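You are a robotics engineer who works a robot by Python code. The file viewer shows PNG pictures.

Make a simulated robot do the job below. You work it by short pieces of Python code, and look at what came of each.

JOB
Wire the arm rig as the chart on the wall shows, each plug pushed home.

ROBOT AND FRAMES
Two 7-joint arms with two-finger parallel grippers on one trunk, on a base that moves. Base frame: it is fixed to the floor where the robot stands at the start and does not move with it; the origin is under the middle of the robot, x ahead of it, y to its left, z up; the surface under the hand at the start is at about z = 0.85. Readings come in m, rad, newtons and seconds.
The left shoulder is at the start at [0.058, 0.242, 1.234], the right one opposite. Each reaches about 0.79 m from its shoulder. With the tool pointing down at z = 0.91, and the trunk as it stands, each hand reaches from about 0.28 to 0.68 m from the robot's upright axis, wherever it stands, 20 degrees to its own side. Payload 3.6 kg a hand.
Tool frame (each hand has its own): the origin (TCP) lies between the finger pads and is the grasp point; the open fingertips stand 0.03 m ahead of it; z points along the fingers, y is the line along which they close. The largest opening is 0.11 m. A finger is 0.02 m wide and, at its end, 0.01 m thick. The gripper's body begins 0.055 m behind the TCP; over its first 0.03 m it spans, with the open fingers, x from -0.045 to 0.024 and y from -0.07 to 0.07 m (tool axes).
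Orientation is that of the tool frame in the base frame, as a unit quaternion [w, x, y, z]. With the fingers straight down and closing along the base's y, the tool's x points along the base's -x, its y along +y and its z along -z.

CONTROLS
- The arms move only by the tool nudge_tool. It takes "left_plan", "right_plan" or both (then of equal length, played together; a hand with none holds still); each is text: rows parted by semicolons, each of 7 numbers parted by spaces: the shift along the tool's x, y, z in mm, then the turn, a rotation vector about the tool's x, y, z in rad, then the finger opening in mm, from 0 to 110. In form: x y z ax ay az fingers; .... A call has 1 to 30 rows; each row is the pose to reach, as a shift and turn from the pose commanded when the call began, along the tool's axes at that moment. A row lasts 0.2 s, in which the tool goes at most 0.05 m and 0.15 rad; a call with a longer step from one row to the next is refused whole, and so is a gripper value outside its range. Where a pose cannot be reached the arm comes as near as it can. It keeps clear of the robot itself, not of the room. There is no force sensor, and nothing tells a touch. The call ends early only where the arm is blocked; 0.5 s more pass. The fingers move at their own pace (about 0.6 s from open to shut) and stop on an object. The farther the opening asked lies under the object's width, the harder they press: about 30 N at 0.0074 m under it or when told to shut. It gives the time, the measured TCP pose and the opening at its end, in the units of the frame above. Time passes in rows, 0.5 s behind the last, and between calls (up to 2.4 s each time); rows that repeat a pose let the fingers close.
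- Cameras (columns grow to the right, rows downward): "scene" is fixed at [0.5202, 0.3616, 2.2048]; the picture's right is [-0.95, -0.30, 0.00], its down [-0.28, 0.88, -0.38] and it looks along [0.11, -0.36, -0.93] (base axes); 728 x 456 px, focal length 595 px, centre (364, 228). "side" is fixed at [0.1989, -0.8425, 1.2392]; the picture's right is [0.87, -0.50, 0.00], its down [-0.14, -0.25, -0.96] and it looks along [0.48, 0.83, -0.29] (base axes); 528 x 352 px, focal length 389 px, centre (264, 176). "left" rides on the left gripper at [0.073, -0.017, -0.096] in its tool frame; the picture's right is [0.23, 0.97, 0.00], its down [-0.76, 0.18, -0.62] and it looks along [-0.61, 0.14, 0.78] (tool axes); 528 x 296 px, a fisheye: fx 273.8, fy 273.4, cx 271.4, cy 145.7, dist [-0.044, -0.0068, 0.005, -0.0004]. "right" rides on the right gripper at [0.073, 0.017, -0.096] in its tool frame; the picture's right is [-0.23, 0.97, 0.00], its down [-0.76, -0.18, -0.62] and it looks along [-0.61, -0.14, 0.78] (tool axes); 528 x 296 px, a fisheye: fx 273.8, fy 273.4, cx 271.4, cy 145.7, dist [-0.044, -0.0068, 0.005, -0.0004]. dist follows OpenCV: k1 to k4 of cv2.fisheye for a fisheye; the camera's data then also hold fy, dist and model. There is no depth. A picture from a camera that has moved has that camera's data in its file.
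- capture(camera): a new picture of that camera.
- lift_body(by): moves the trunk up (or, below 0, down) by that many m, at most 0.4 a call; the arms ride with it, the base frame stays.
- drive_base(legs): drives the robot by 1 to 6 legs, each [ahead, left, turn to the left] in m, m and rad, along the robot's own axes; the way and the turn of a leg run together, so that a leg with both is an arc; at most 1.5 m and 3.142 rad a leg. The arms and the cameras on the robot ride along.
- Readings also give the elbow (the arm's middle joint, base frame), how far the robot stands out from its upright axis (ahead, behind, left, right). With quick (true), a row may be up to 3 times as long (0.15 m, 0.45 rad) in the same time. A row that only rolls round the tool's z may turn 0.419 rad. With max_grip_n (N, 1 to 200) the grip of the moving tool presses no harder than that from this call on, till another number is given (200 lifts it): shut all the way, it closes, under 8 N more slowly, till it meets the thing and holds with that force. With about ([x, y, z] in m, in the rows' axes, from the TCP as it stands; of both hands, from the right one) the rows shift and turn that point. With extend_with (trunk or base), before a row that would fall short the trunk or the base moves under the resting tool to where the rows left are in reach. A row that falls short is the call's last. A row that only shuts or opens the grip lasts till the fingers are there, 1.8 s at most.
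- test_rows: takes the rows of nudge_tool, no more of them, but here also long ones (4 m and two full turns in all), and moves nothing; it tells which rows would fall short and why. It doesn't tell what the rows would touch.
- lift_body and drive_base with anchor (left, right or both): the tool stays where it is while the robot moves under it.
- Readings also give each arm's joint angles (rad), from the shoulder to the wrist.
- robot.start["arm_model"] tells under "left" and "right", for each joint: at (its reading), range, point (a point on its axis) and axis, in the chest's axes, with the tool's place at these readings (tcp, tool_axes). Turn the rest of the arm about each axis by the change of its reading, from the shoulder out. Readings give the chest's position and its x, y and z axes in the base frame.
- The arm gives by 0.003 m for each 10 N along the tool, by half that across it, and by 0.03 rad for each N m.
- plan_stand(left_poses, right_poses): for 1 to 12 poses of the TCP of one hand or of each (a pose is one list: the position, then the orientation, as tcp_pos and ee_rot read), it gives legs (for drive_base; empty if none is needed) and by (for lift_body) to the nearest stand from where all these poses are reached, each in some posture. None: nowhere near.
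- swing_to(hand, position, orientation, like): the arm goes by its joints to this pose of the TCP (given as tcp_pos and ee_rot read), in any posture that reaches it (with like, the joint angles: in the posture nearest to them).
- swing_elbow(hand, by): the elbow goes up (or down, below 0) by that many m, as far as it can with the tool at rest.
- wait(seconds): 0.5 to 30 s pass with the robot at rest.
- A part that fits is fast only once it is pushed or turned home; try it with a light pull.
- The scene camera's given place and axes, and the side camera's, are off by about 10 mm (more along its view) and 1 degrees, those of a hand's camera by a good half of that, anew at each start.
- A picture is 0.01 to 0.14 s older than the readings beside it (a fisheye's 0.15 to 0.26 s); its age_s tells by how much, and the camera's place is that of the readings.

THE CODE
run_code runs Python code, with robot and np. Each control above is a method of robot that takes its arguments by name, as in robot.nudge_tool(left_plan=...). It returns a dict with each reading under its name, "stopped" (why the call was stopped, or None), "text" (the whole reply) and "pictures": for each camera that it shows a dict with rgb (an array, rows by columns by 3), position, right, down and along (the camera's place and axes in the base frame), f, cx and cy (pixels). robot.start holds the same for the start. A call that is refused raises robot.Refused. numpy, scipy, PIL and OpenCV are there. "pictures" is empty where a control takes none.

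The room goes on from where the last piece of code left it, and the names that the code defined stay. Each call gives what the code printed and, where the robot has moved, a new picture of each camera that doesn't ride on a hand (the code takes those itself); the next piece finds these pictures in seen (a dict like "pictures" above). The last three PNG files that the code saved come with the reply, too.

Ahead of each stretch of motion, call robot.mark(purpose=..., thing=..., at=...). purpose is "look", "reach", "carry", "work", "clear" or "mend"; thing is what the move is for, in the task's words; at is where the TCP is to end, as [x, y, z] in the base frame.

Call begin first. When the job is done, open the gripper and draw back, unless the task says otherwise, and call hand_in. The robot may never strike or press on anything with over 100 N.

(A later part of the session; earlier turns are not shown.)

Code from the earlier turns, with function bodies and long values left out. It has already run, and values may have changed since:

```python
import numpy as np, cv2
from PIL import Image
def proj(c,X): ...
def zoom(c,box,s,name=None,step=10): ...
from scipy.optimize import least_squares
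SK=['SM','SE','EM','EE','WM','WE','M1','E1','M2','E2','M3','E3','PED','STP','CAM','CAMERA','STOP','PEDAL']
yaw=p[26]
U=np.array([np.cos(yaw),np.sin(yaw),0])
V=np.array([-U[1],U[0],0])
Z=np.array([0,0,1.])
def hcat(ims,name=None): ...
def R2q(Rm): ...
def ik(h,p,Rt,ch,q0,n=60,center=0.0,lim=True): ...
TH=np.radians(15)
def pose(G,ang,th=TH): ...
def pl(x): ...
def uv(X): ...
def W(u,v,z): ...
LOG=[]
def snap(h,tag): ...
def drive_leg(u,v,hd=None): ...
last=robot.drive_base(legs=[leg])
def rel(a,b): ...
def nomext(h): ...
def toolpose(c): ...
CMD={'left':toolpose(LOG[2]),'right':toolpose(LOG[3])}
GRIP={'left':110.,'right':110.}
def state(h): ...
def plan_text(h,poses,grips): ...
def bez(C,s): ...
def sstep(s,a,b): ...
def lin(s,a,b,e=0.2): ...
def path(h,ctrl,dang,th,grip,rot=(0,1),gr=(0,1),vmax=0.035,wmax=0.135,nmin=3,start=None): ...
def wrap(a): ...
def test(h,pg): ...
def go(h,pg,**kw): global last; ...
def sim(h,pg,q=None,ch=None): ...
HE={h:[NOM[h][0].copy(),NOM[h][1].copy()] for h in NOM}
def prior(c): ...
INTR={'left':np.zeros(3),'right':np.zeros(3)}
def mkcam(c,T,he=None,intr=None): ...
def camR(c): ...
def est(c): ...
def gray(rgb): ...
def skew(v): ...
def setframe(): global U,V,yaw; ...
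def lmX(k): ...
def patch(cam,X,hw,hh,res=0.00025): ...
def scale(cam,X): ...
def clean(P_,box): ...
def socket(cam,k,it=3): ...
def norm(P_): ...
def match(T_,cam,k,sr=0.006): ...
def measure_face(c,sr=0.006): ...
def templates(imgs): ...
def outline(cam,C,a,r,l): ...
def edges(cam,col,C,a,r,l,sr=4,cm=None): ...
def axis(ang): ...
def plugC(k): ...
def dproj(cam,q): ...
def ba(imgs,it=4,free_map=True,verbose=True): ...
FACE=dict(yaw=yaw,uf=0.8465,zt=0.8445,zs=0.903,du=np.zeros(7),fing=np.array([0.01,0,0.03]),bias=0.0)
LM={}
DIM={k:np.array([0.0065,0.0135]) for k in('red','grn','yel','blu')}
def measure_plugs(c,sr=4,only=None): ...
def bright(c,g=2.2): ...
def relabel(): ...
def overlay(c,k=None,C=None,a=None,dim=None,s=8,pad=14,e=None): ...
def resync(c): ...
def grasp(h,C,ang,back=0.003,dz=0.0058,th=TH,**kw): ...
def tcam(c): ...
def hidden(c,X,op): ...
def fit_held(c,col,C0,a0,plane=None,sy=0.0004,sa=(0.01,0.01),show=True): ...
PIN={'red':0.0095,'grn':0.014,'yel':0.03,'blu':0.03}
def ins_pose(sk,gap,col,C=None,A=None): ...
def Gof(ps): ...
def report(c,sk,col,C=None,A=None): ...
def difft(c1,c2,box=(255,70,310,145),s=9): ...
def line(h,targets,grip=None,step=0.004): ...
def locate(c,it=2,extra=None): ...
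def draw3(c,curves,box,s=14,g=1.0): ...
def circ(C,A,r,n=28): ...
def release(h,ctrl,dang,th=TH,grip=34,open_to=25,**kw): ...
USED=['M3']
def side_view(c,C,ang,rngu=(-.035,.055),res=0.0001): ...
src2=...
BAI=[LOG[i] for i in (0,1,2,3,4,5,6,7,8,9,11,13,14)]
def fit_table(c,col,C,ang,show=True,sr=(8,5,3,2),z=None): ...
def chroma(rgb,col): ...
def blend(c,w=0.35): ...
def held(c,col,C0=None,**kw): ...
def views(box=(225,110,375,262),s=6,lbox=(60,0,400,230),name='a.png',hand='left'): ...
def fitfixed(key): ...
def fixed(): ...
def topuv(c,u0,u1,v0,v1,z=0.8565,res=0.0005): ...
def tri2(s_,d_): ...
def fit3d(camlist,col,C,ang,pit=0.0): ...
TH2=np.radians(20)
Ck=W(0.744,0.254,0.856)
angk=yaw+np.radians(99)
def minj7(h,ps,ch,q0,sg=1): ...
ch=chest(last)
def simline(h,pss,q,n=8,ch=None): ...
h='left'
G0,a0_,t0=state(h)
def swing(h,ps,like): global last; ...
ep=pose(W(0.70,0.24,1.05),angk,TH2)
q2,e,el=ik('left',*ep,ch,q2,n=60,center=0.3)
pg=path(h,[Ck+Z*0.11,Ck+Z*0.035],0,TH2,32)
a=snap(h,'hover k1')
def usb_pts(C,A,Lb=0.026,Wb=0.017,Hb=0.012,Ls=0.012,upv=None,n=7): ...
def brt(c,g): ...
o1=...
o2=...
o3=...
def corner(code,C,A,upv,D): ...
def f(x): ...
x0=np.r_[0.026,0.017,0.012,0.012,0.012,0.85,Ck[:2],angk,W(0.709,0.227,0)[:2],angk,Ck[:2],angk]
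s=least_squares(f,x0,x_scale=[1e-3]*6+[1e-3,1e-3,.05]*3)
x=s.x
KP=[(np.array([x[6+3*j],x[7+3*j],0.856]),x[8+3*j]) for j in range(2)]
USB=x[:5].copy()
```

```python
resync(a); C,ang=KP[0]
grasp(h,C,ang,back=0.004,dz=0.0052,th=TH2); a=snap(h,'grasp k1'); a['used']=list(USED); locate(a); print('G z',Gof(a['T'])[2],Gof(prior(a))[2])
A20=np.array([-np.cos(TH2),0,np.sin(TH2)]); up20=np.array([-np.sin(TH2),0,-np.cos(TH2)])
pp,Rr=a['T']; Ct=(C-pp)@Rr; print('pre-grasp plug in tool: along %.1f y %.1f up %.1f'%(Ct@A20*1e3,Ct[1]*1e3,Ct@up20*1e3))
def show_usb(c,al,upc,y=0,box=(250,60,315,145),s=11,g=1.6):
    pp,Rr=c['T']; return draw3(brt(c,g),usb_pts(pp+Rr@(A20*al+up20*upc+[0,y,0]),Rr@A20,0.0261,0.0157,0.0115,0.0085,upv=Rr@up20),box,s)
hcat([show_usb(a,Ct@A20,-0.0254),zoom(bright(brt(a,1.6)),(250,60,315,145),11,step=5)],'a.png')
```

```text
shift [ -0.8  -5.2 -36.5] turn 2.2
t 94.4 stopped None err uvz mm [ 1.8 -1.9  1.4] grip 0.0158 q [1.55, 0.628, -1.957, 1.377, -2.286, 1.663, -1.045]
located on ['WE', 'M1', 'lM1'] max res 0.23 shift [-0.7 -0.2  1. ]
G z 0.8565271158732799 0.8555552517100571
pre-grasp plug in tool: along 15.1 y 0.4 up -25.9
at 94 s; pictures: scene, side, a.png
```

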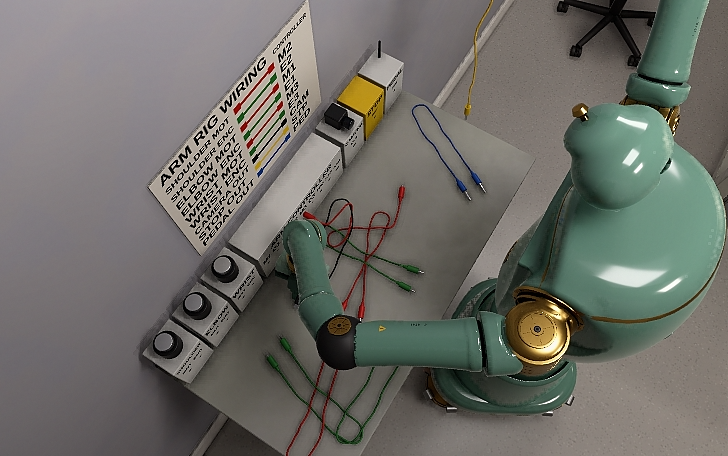

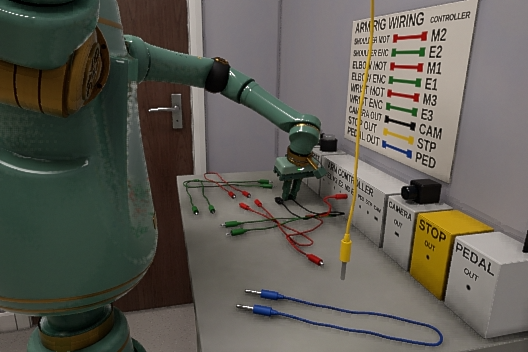

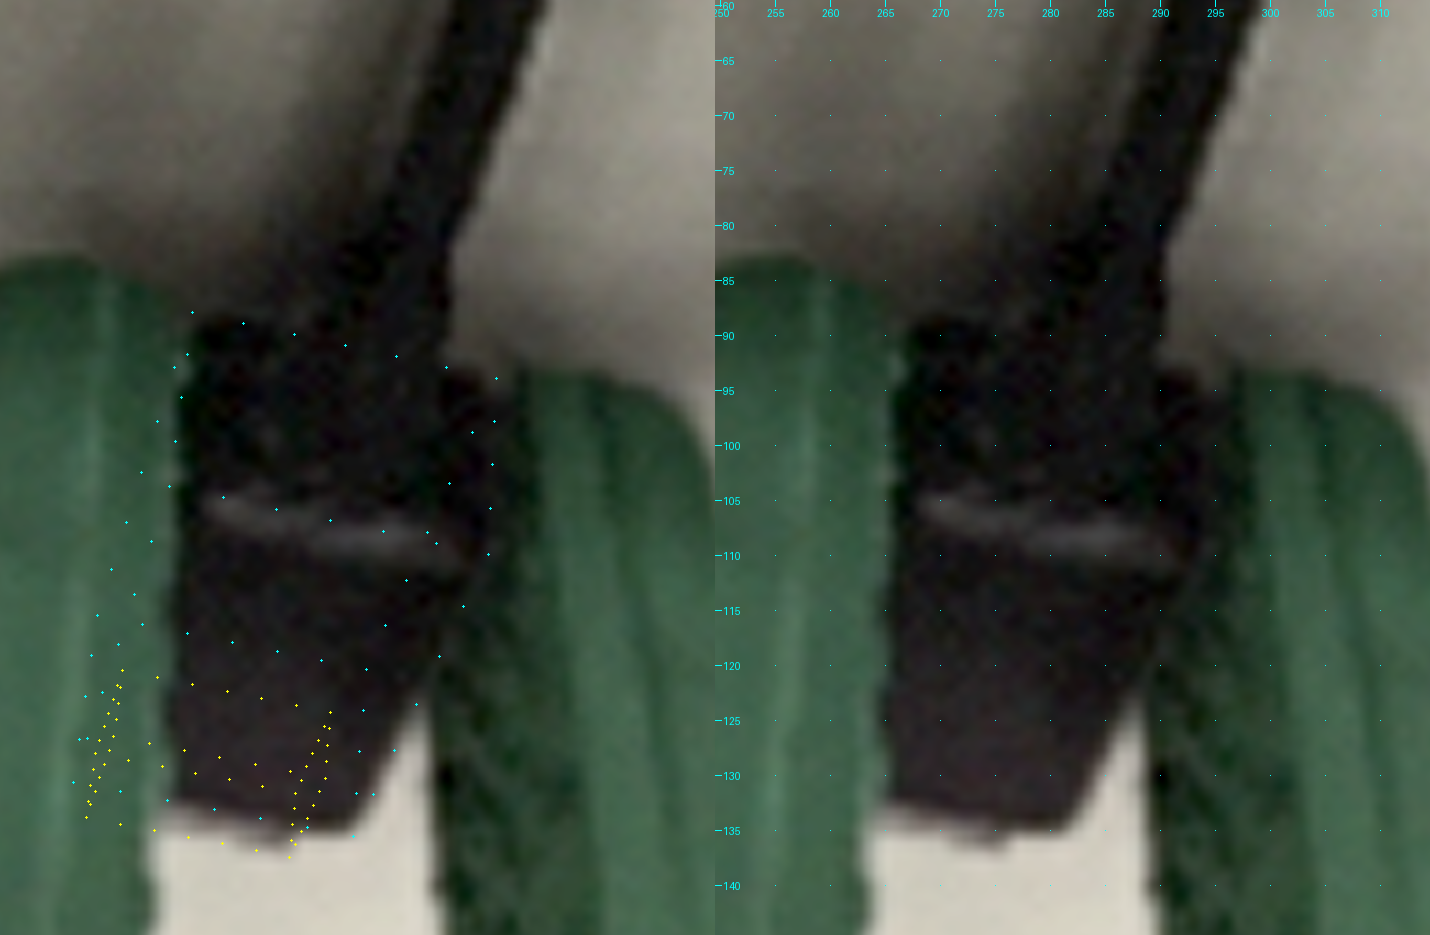

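```python
DIM['blk']=np.array([0.008,0.013]); PIN['blk']=0.009
HA=A20; HC=A20*0.0151+up20*(-0.0254)
ps=ins_pose('CAMERA',0.016,'blk'); G1=Gof(ps); G0,a0_,t0=state(h); print(uv(G1))
pg=path(h,[G0+Z*0.16,W(0.77,0.05,1.01),W(0.76,-0.10,0.97),W(0.765,uv(G1)[1],G1[2]),G1],wrap(yaw-a0_),TH2,0,rot=(0.05,0.7),vmax=0.028)
print(uv(np.array([Gof(p_) for p_ in pg[0]]))[::3].round(3)); r=test(h,pg); assert 'every row' in r['text']
robot.mark(purpose='carry',thing='black lead (camera) to CAMERA OUT',at=[float(x) for x in ps[0]])
go(h,pg); a=snap(h,'pre CAMERA'); a['used']=list(USED); locate(a); report(a,'CAMERA','blk')
S1,D1=fixed()
hcat([zoom(bright(a),(0,0,528,296),2.4,step=0),show_usb(a,0.0151,-0.0254,s=8)],'a.png')
```

```text
[ 0.8044 -0.1394  0.91  ]
[[ 0.742  0.249  0.862]
 [ 0.745  0.222  0.932]
 [ 0.751  0.159  0.971]
 [ 0.757  0.084  0.982]
 [ 0.762  0.011  0.976]
 [ 0.766 -0.057  0.959]
 [ 0.782 -0.129  0.92 ]]
21 rows: every row is in reach
t 99.1 stopped None err uvz mm [ 0.4 -0.1  1.6] grip 0.0158 q [1.606, -0.145, -1.913, 1.018, -2.18, 1.326, -2.222]
located on ['M2', 'lM3', 'E3', 'lE3', 'PED', 'lPED', 'STP', 'lSTP', 'CAM', 'lCAM', 'STOP', 'PEDAL', 't2', 't3'] max res 0.54 shift [-0.8  1.  -0.4]
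shoulder-socket uvz mm [-16.05   0.61   0.88] tip [-7.05  0.62  0.89] axis [1.    0.001 0.001] | vs cmd [-0.1  0.7  0.9]
at 99 s; pictures: scene, side, a.png
```

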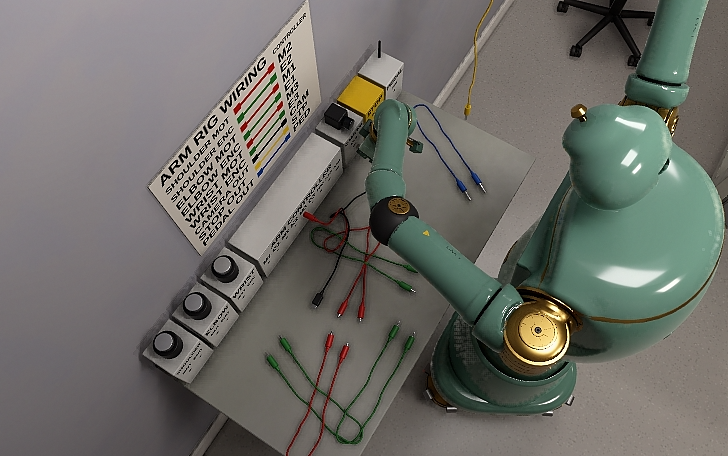

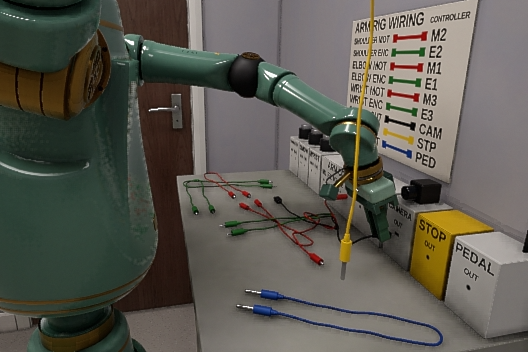

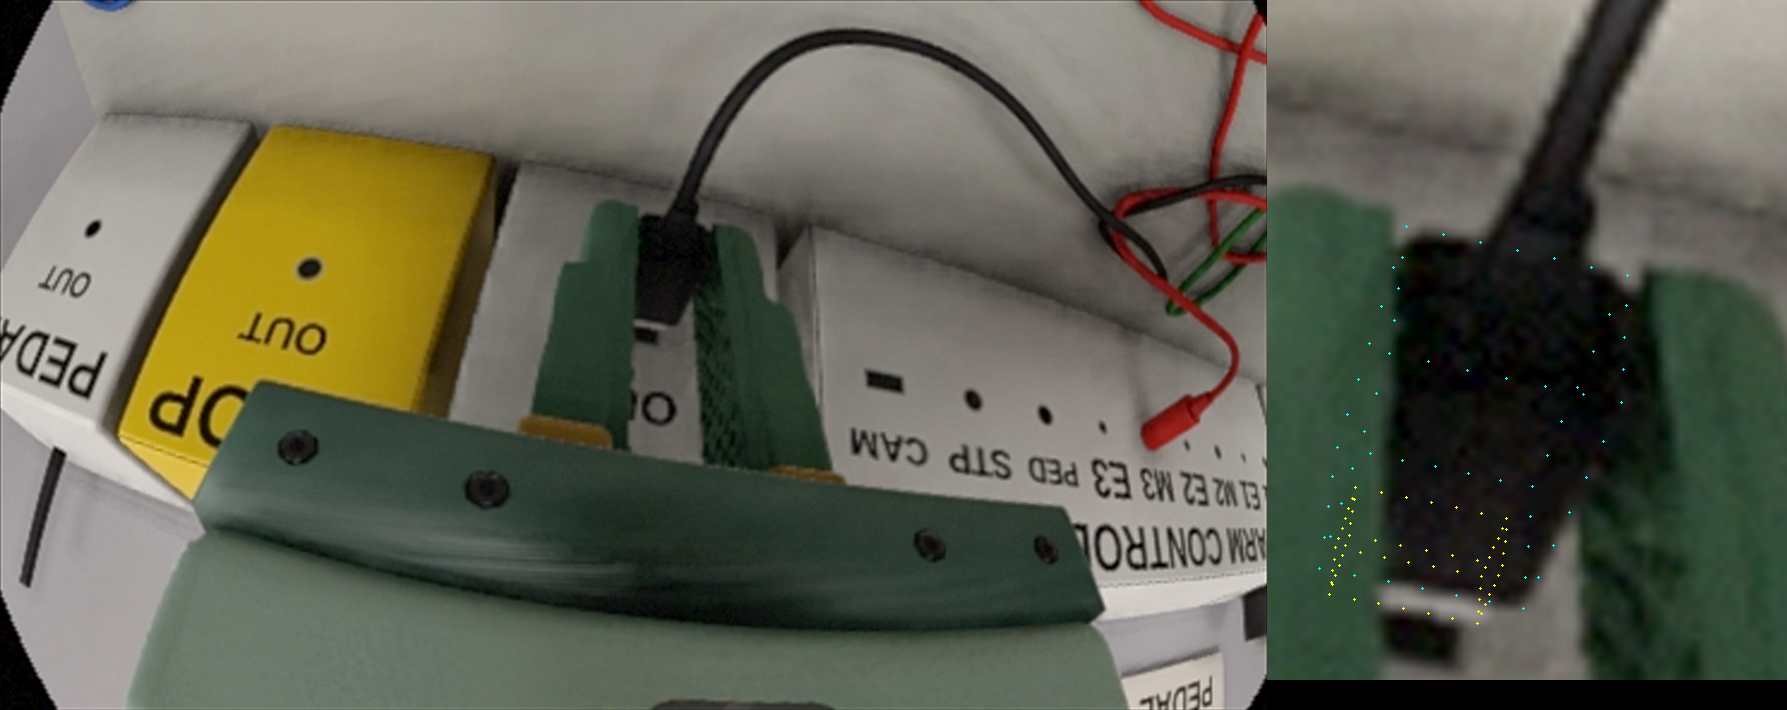

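```python
import copy
HE0=copy.deepcopy(HE); IN0=copy.deepcopy(INTR)
s3=src2.replace('def ba(','def ba2(').replace("pri(idx['he',h],np.r_[HE[h][0]-NOM[h][0],Rot.from_matrix(HE[h][1]@NOM[h][1].T).as_rotvec()],[.004]*3+[.008]*3); pri(idx['in',h],INTR[h],[.5,.5,.001])","pri(idx['he',h],np.r_[HE[h][0]-HE0[h][0],Rot.from_matrix(HE[h][1]@HE0[h][1].T).as_rotvec()],[1e-6]*3+[1e-6]*3); pri(idx['in',h],INTR[h]-IN0[h],[.1,.1,.001])").replace("c.get('pl',{}).items()","{}.items()").replace("c.get('fing',[])","[]").replace("pri(idx['bias'],[FACE['bias']],0.5)","pri(idx['bias'],[0],0.5)").replace("FACE['fing']-[0.01,0,0.03]","[0,0,0]")
exec(s3)
def remap(new=(),verbose=True):
    for c in new:
        if not any(c is b_ for b_ in BAI): BAI.append(c)
    ba2(BAI,it=3,verbose=False)
    for k in SK:
        if not any('l'+k in c.get('lm',{}) for c in BAI): LM['l'+k].update(v=LM[k]['v'],z=FACE['zs']+0.022)
    for c in new: measure_face(c)
    ba2(BAI,it=4,verbose=False)
    if verbose: print('uf %.4f zs %.4f yaw %.3f'%(FACE['uf'],FACE['zs'],np.degrees(yaw)),'du',(FACE['du']*1e3).round(2),{k:round(float(LM[k]['v'])*1e3,1) for k in SK})
    for c in new: print({k:tuple(v.round(1).tolist()) for k,v in c['rlm'].items() if np.abs(v).max()>0.25})
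new=[c for c in LOG if c['tag'] in('hover k1','pre CAMERA')]+[c for c in BAI if c['tag']=='watch']
remap(new); report(a,'CAMERA','blk')
def rect(sk,w=0.0068,hh=0.0031):
    X=lmX(sk); t=np.linspace(-1,1,9)[:,None]; return np.vstack([X+V*w*t+Z*hh,X+V*w*t-Z*hh,X+V*w+Z*hh*t[::2],X-V*w+Z*hh*t[::2]])
hcat([draw3(brt(a,1.3),[(rect('CAMERA'),(0,255,255))],(255,122,290,152),20),draw3(brt(a,1.3),[(rect('CAM'),(0,255,255))],(350,145,385,175),20)],'a.png')
```

```text
uf 0.8397 zs 0.9097 yaw -15.042 du [ 0.12  0.01  0.13 -0.   -0.09  0.    0.07] {'SM': 518.0, 'SE': 481.6, 'EM': 420.7, 'EE': 384.4, 'WM': 323.9, 'WE': 287.8, 'M1': 226.4, 'E1': 190.3, 'M2': 154.2, 'E2': 118.0, 'M3': 82.1, 'E3': 46.0, 'PED': 9.9, 'STP': -26.1, 'CAM': -62.1, 'CAMERA': -141.1, 'STOP': -237.2, 'PEDAL': -333.4}
{}
{'M2': (-0.3, -0.0), 'lCAM': (0.3, 0.1)}
{}
shoulder-socket uvz mm [-15.81   0.78   0.91] tip [-6.81  0.79  0.92] axis [1.    0.002 0.001] | vs cmd [0.5 0.5 0.7]
at 99 s; pictures: a.png
```

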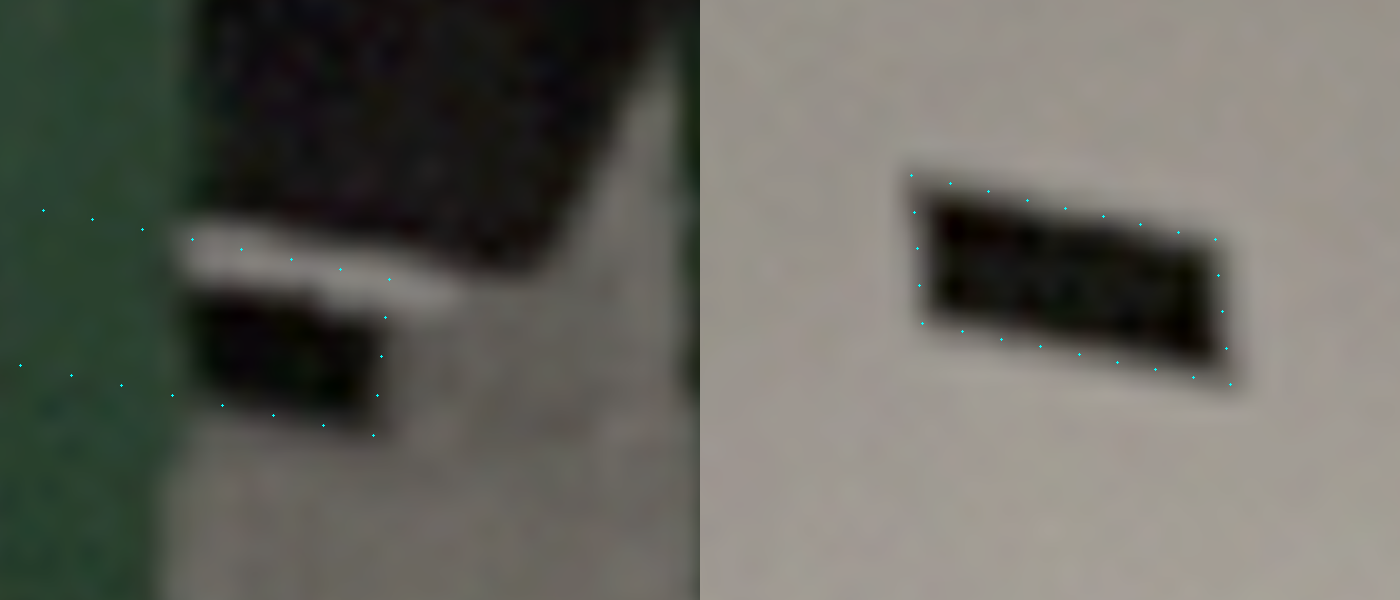

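```python
resync(a)
robot.mark(purpose='work',thing='push black plug into CAMERA OUT',at=[float(x) for x in ins_pose('CAMERA',0,'blk')[0]])
go(h,line(h,[ins_pose('CAMERA',0.012,'blk'),ins_pose('CAMERA',0.0045,'blk')],step=0.003))
def look(h,tag,sk,col):
    c=snap(h,tag); c['used']=list(USED); locate(c); report(c,sk,col); return c
a=look(h,'in CAMERA','CAMERA','blk'); show_usb(a,0.0151,-0.0254,s=8,box=(250,75,315,160)).save('a.png')
```

```text
t 100.4 stopped None err uvz mm [-1.  -1.  -0.5] grip 0.0158 q [1.592, -0.182, -1.909, 0.915, -2.143, 1.328, -2.309]
located on ['M2', 'E3', 'lE3', 'PED', 'lPED', 'STP', 'lSTP', 'CAM', 'lCAM', 'STOP', 'PEDAL', 't2'] max res 0.41 shift [-0.2  0.1 -0.4]
shoulder-socket uvz mm [-6.27 -0.71 -0.74] tip [ 2.73 -0.76 -0.83] axis [ 1.    -0.006 -0.01 ] | vs cmd [-1.5 -0.6 -0.5]
at 100 s; pictures: scene, side, a.png
```

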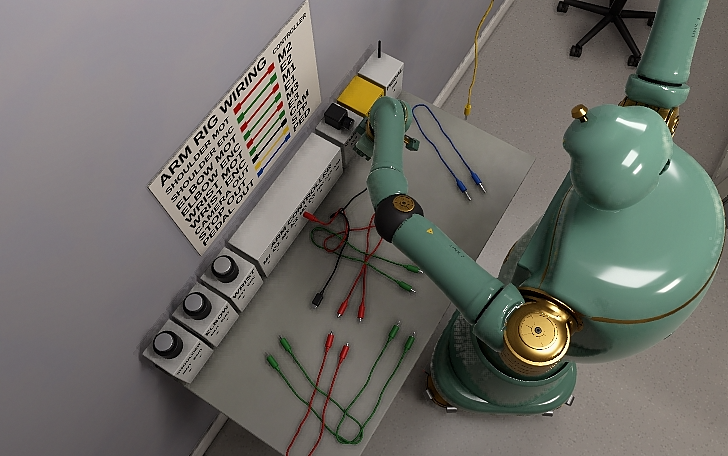

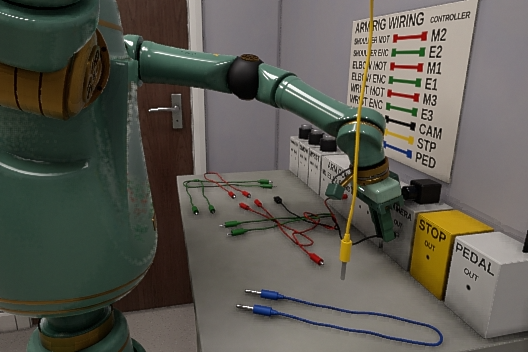

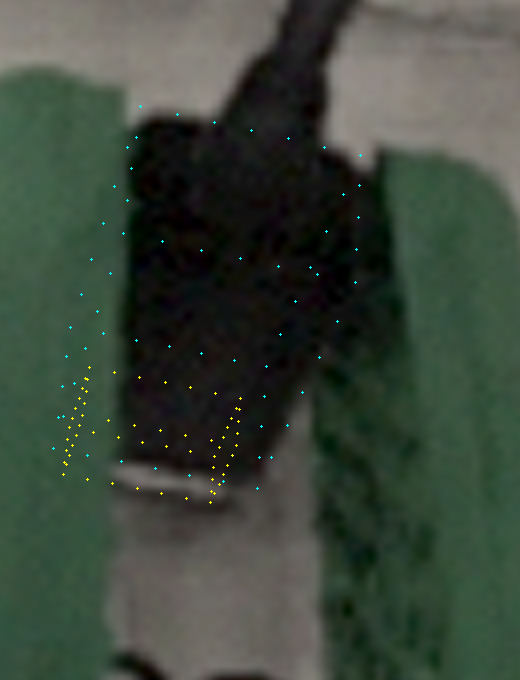

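```python
def off(ps,dv=0,dz=0): return (ps[0]+V*dv+Z*dz,ps[1])
o=(0.0005,0.0005)
go(h,line(h,[off(ins_pose('CAMERA',0.003,'blk'),*o),off(ins_pose('CAMERA',-0.0035,'blk'),*o)],step=0.003))
a=look(h,'home CAMERA','CAMERA','blk'); show_usb(a,0.0151,-0.0254,s=8,box=(250,75,315,160)).save('a.png')
```

```text
t 101.5 stopped None err uvz mm [-4.5 -0.2 -1.8] grip 0.0158 q [1.583, -0.195, -1.904, 0.864, -2.128, 1.323, -2.346]
located on ['M2', 'E3', 'lE3', 'PED', 'lPED', 'STP', 'lSTP', 'CAM', 'lCAM', 'STOP', 'PEDAL', 't1', 't2'] max res 0.24 shift [ 1.4 -0.1 -0.4]
shoulder-socket uvz mm [ 0.45 -0.34 -0.68] tip [ 9.45 -0.38 -0.8 ] axis [ 1.    -0.005 -0.013] | vs cmd [-2.7 -0.7 -0.8]
at 102 s; pictures: scene, side, a.png
```

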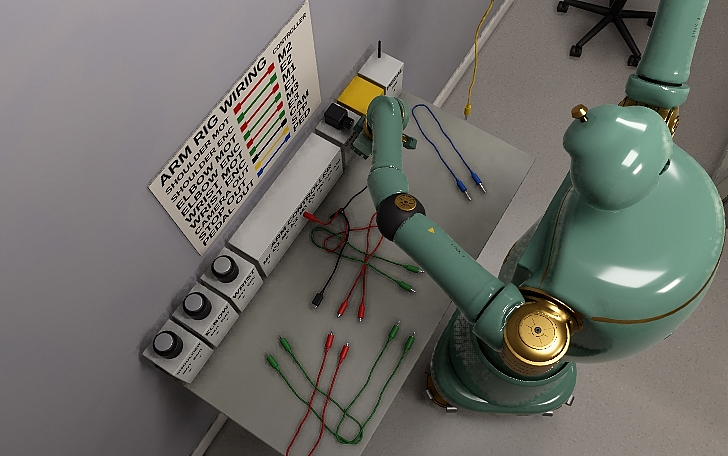

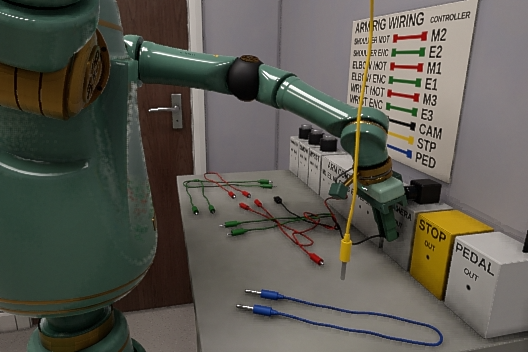

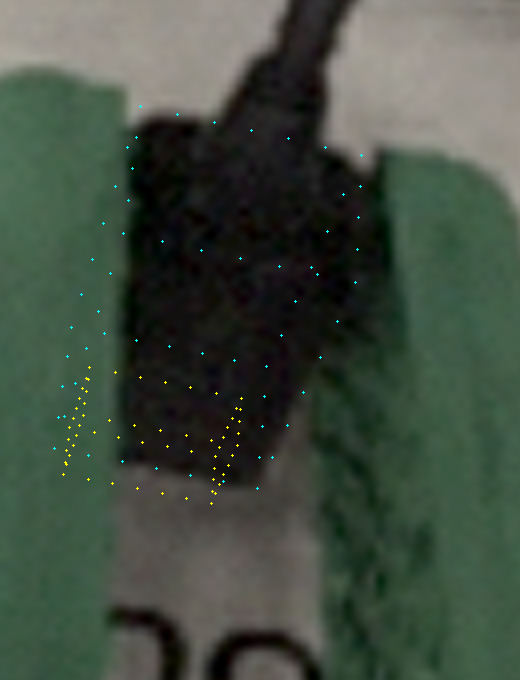

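```python
o=(0.0,-0.0002)
ps,gs=line(h,[off(ins_pose('CAMERA',-0.0055,'blk'),*o)]); ps+=[ps[-1],off(ins_pose('CAMERA',-0.002,'blk'),*o),off(ins_pose('CAMERA',0.001,'blk'),*o)]; gs+=[0,0,0]
robot.mark(purpose='work',thing='press and light pull on the black plug in CAMERA OUT',at=[float(x) for x in ps[-1][0]])
go(h,(ps,gs)); a=look(h,'pull CAMERA','CAMERA','blk')
S1,D1=fixed(); topuv(S1,0.5,0.86,-0.25,0.33,res=0.0005).save('a.png')
```

```text
t 102.6 stopped None err uvz mm [-0.2  0.4 -1.4] grip 0.0158 q [1.588, -0.187, -1.909, 0.89, -2.138, 1.319, -2.321]
located on ['M2', 'E3', 'lE3', 'PED', 'lPED', 'STP', 'lSTP', 'CAM', 'lCAM', 'STOP', 'PEDAL', 't1', 't2'] max res 0.20 shift [1.4 0.1 1.1]
shoulder-socket uvz mm [ 0.56 -0.37 -0.7 ] tip [ 9.56 -0.42 -0.75] axis [ 1.    -0.005 -0.006] | vs cmd [ 1.7 -0.3 -0.3]
at 103 s; pictures: scene, side, a.png
```

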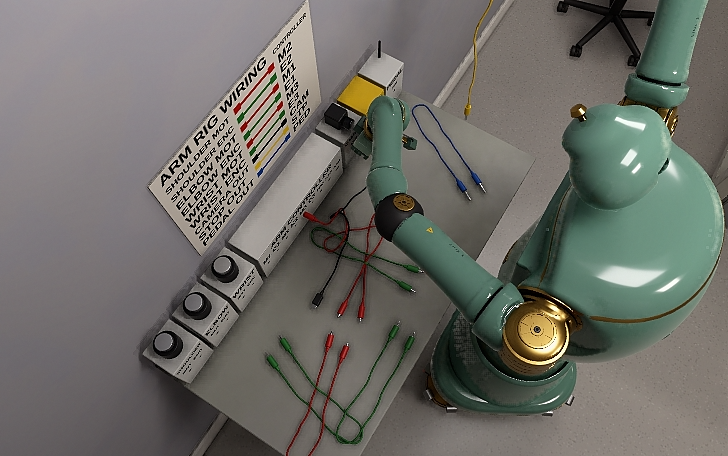

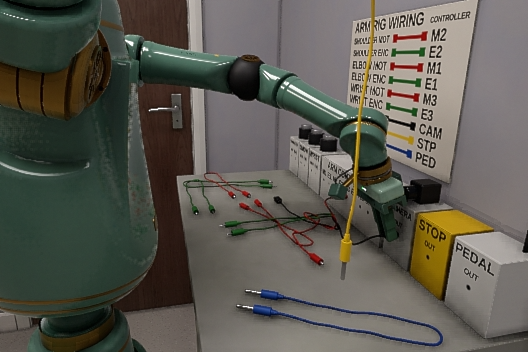

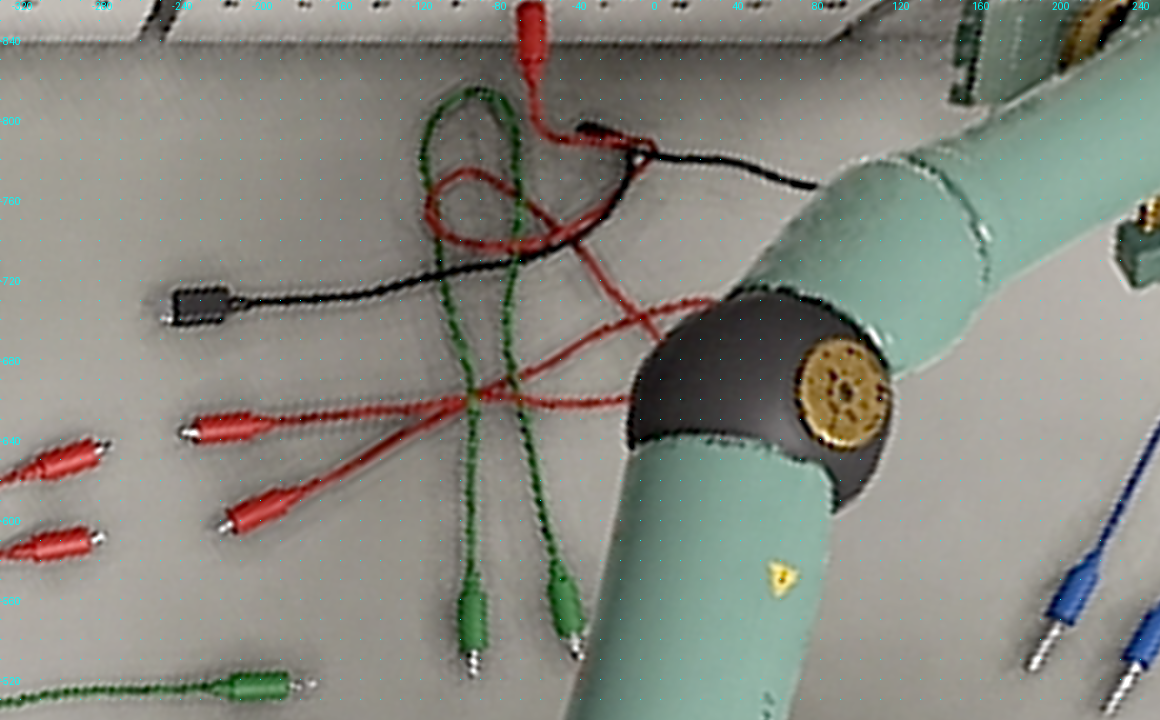

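```python
USED.append('CAMERA')
def leave(h,ctrl,dang,th=TH,grip=34,open_to=25,**kw):
    """ease the pull, open, then draw up and back along ctrl"""
    G0,a0,t0=state(h); ps0=(CMD[h][0]+U*0.001,CMD[h][1]); g0=GRIP[h]; GRIP[h]=open_to
    ps,gs=path(h,[G0+Z*0.09-U*0.02]+list(ctrl),dang,th,grip,rot=kw.pop('rot',(0.2,0.9)),gr=(0.3,0.9),**kw); GRIP[h]=g0
    return [ps0,ps0]+ps,[g0,open_to]+gs
C,ang=KP[1]; G0,a0_,t0=state(h)
pg=leave(h,[W(0.73,0.05,1.02),C+Z*0.13,C+Z*0.035],wrap(ang-a0_),TH2,33,open_to=27)
r=test(h,pg); assert 'every row' in r['text']
robot.mark(purpose='reach',thing='black lead (camera), second plug',at=[float(x) for x in pose(C,ang,TH2)[0]])
go(h,pg); a=snap(h,'hover k2'); a['used']=list(USED); locate(a)
hcat([draw3(brt(a,1.5),usb_pts(np.array([*C[:2],0.85624]),axis(ang),*USB[:4]),(255,25,315,100),10),zoom(bright(brt(a,1.5)),(255,25,315,100),10,step=5)],'a.png')
```

```text
21 rows: every row is in reach
t 107.6 stopped None err uvz mm [1.8 0.5 1.5] grip 0.0333 q [1.655, 0.698, -1.981, 1.656, -2.334, 1.759, -0.99]
located on ['WM', 'WE', 'lWE', 'M1', 'lM1', 'E1'] max res 0.10 shift [-1.4 -0.8  0.3]
at 108 s; pictures: scene, side, a.png
```

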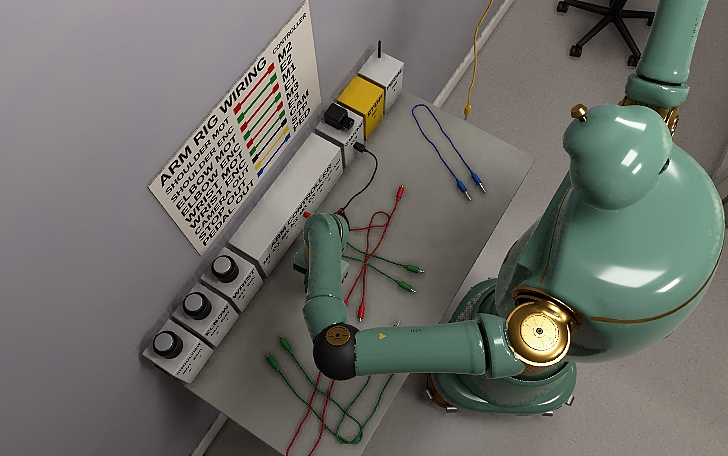

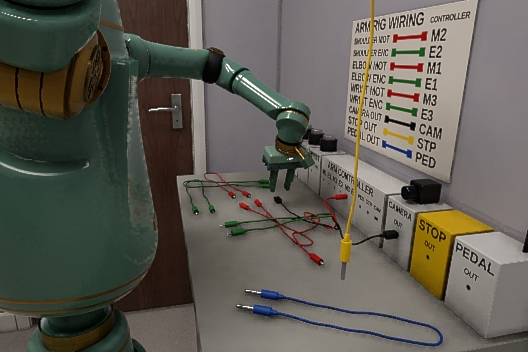

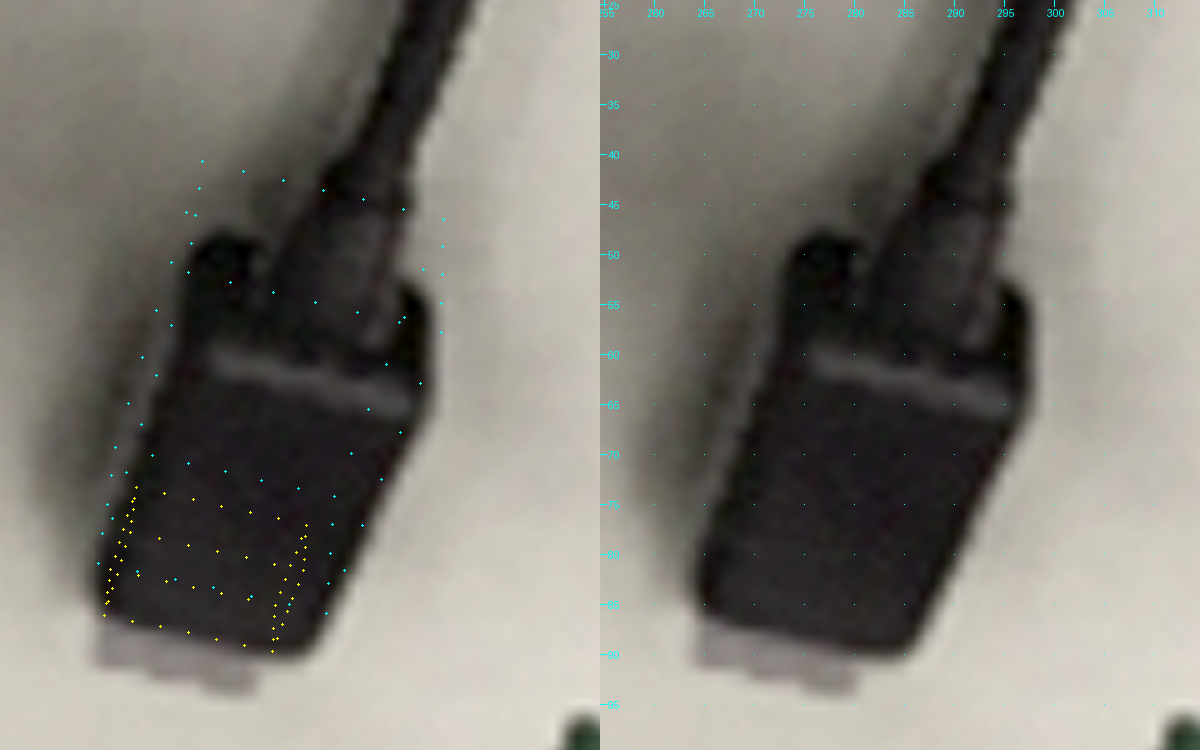

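```python
import inspect
cam=est(a)
obs=[((-1,-1,1),(273.5,58.7)),((-1,1,1),(298.3,64)),((1,-1,1),(263.2,86)),((1,1,1),(285.5,91.2)),((-1,-1,0),(274,47)),((-1,1,0),(298,53.3)),(('s',-1),(264,91)),(('s',1),(279.7,94.5))]
def f(x):
    C=np.array([x[0],x[1],0.85624]);A=axis(x[2])
    return np.concatenate([proj(cam,corner(c,C,A,Z,USB)[None])[0]-np.array(p) for c,p in obs])
s=least_squares(f,[KP[1][0][0],KP[1][0][1],KP[1][1]],x_scale=[1e-3,1e-3,.05])
print(s.fun.round(1)); Ck=np.array([s.x[0],s.x[1],0.85624]); angk=s.x[2]
print(uv(Ck),np.degrees(wrap(angk-yaw)),(uv(Ck-KP[1][0])*1e3).round(1))
im=draw3(brt(a,1.6),usb_pts(Ck,axis(angk),0.0261,0.0157,0.0115,0.0085,upv=Z),(235,30,325,120),9)
im.save('a.png') if hasattr(im,'save') else Image.fromarray(im).save('a.png')
Image.fromarray(brt(a,1.6)['rgb']).resize((1056,592)).save('b.png')
print(uv(state('left')[0]))
```

```text
[-0.3 -0.4 -0.6  0.6  0.2 -0.   0.1  0.   0.6  0.  -0.  -0.2 -0.2 -0.2  0.2  0.1]
[0.7057 0.2303 0.8562] 94.60993788291826 [-1.3  5.2  0.2]
[0.707  0.2252 0.891 ]
at 108 s; pictures: a.png, b.png
```

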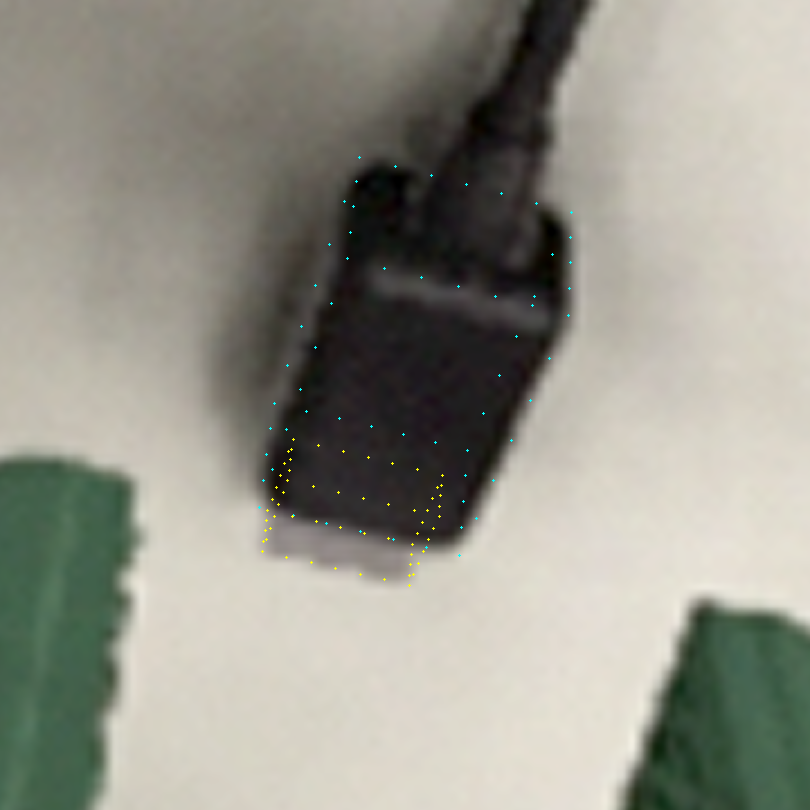

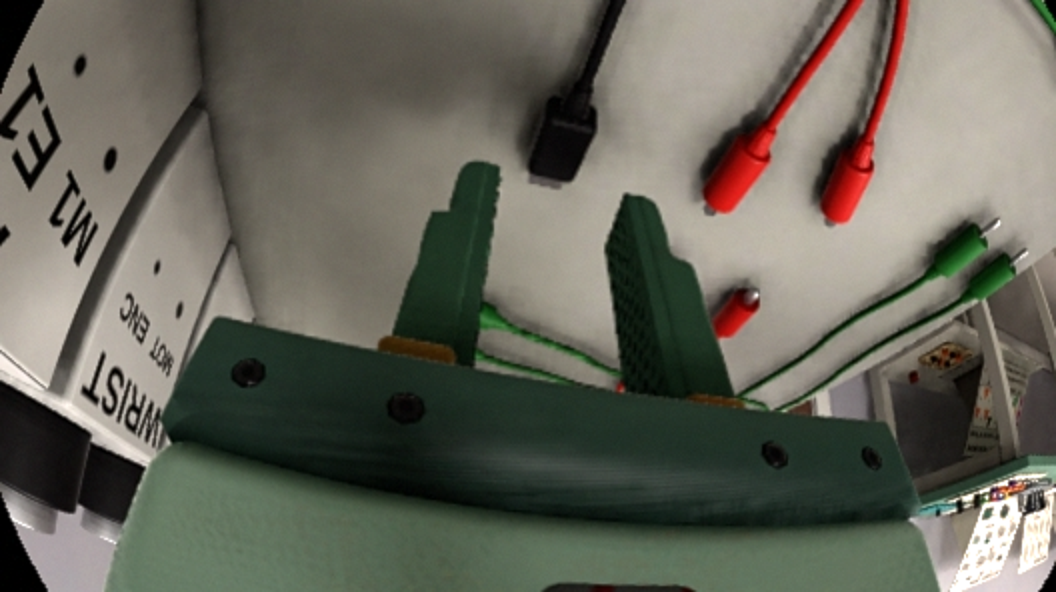

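```python
robot.mark(purpose='reach',thing='black lead plug for CAM',at=[float(x) for x in Ck])
resync(a); grasp('left',Ck,angk,back=0.004,dz=0.0052,th=TH2)
b=snap('left','grip k2'); b['used']=list(USED); locate(b)
im=show_usb(b,0.0148,-0.0247); im.save('a.png') if hasattr(im,'save') else Image.fromarray(im).save('a.png')
print(uv(b['T'][0]-CMD['left'][0])*1e3)
pp,Rr=b['T']; Ct=Rr.T@(Ck-pp); print(Ct@A20,Ct@up20,Ct[1])
S1,D1=fixed(); t=topuv(S1,0.44,0.9,-0.4,0.56,res=0.0007); 
print(type(t))
```

```text
shift [ -1.1   1.1 -37.5] turn -1.7
t 109.5 stopped None err uvz mm [ 0.9 -1.1  1.1] grip 0.0157 q [1.578, 0.672, -1.993, 1.607, -2.367, 1.686, -0.972]
located on ['WM', 'WE', 'lWE', 'M1'] max res 0.21 shift [-0.5 -0.8  0.6]
[ 0.0569 -1.0809  1.2246]
0.01411470899338042 -0.02566960745384222 4.075155216590349e-05
<class 'PIL.Image.Image'>
at 110 s; pictures: scene, side, a.png
```

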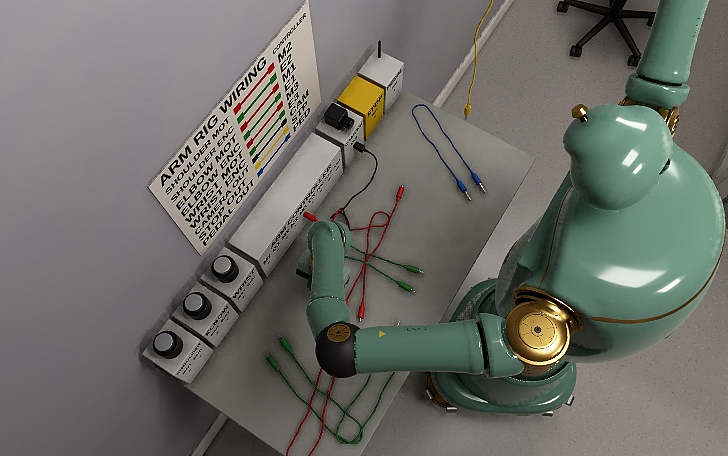

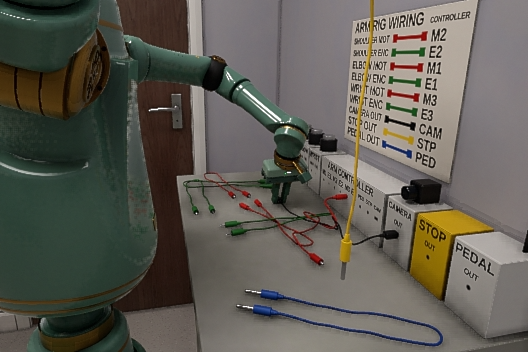

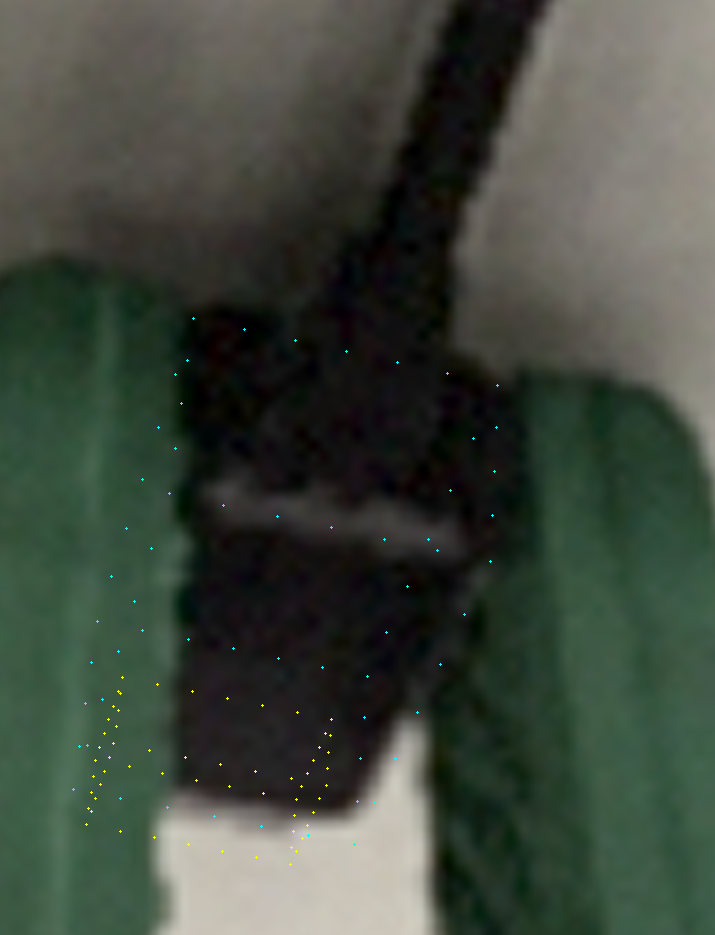

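```python
def sv(im,n='a.png'):
    (im if hasattr(im,'save') else Image.fromarray(im)).save(n)
ims=[show_usb(LOG[i],0.0144,-0.0247,s=7,g=2.0) for i in (27,28,33)]
sv(hcat(ims))
for i in (27,28,29,30,31):
    c_=LOG[i]; pp,Rr=c_['T']; print(c_['tag'],(uv(pp+Rr@(A20*(0.0144+0.01305)+up20*-0.0247)-lmX('CAMERA'))*1e3).round(2),uv(Rr@A20).round(3), uv(c_['T'][0])[2])
print(DIM,PIN)
```

```text
grasp k1 [-99.94 405.26 -52.65] [-0.189  0.982 -0.006] 0.881952572164658
pre CAMERA [-16.76   0.78   1.61] [1.    0.002 0.001] 0.9360355179295583
in CAMERA [-7.21 -0.7  -0.03] [ 1.    -0.006 -0.01 ] 0.9346907955183302
home CAMERA [-0.49 -0.33  0.03] [ 1.    -0.005 -0.013] 0.9348340224470097
pull CAMERA [-0.39 -0.37  0.01] [ 1.    -0.005 -0.006] 0.9346136496317135
{'red': array([0.0066, 0.0133]), 'grn': array([0.0066, 0.0133]), 'yel': array([0.0066, 0.0133]), 'blu': array([0.0066, 0.0133]), 'blk': array([0.0066, 0.0133])} {'red': 0.0095, 'grn': 0.014, 'yel': 0.03, 'blu': 0.03, 'blk': 0.009}
at 110 s; pictures: a.png
```

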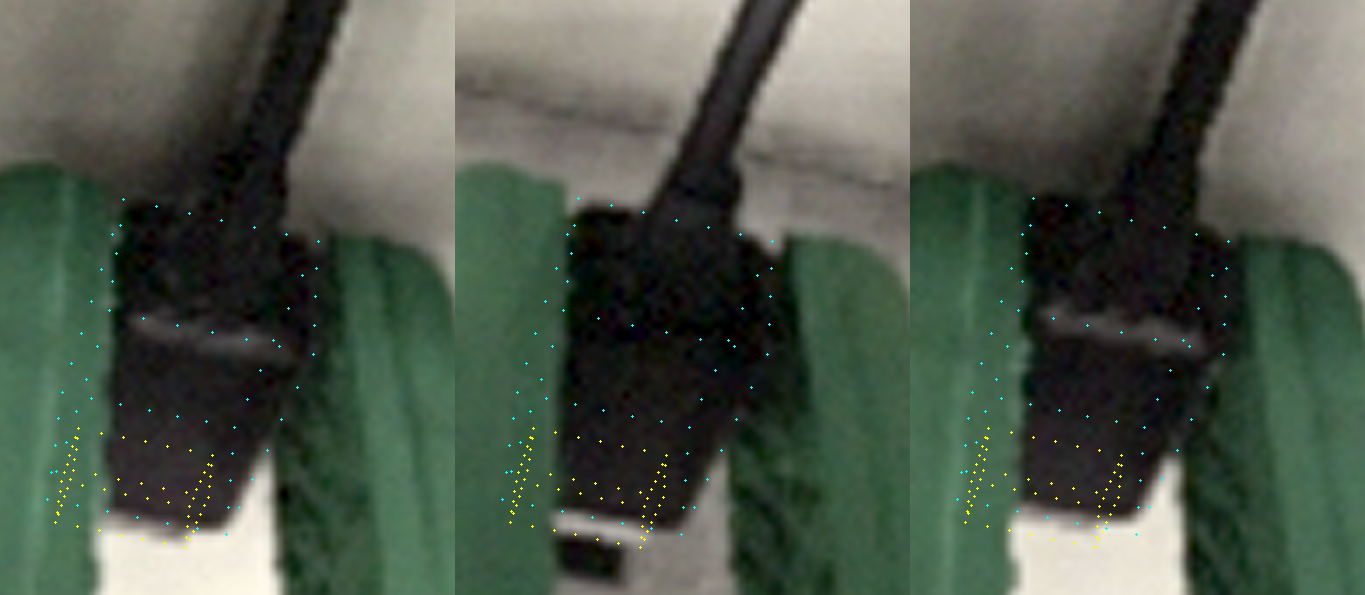

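```python
S1,D1=fixed(); sv(topuv(S1,0.44,0.9,-0.4,0.56,res=0.0007),'a.png')
sv(zoom(bright(D1),(200,170,420,300),6,step=20),'b.png')
sv(Image.fromarray(brt(b,1.5)['rgb']).resize((1056,592)),'c.png')
```

```text
at 110 s; pictures: a.png, b.png, c.png
```

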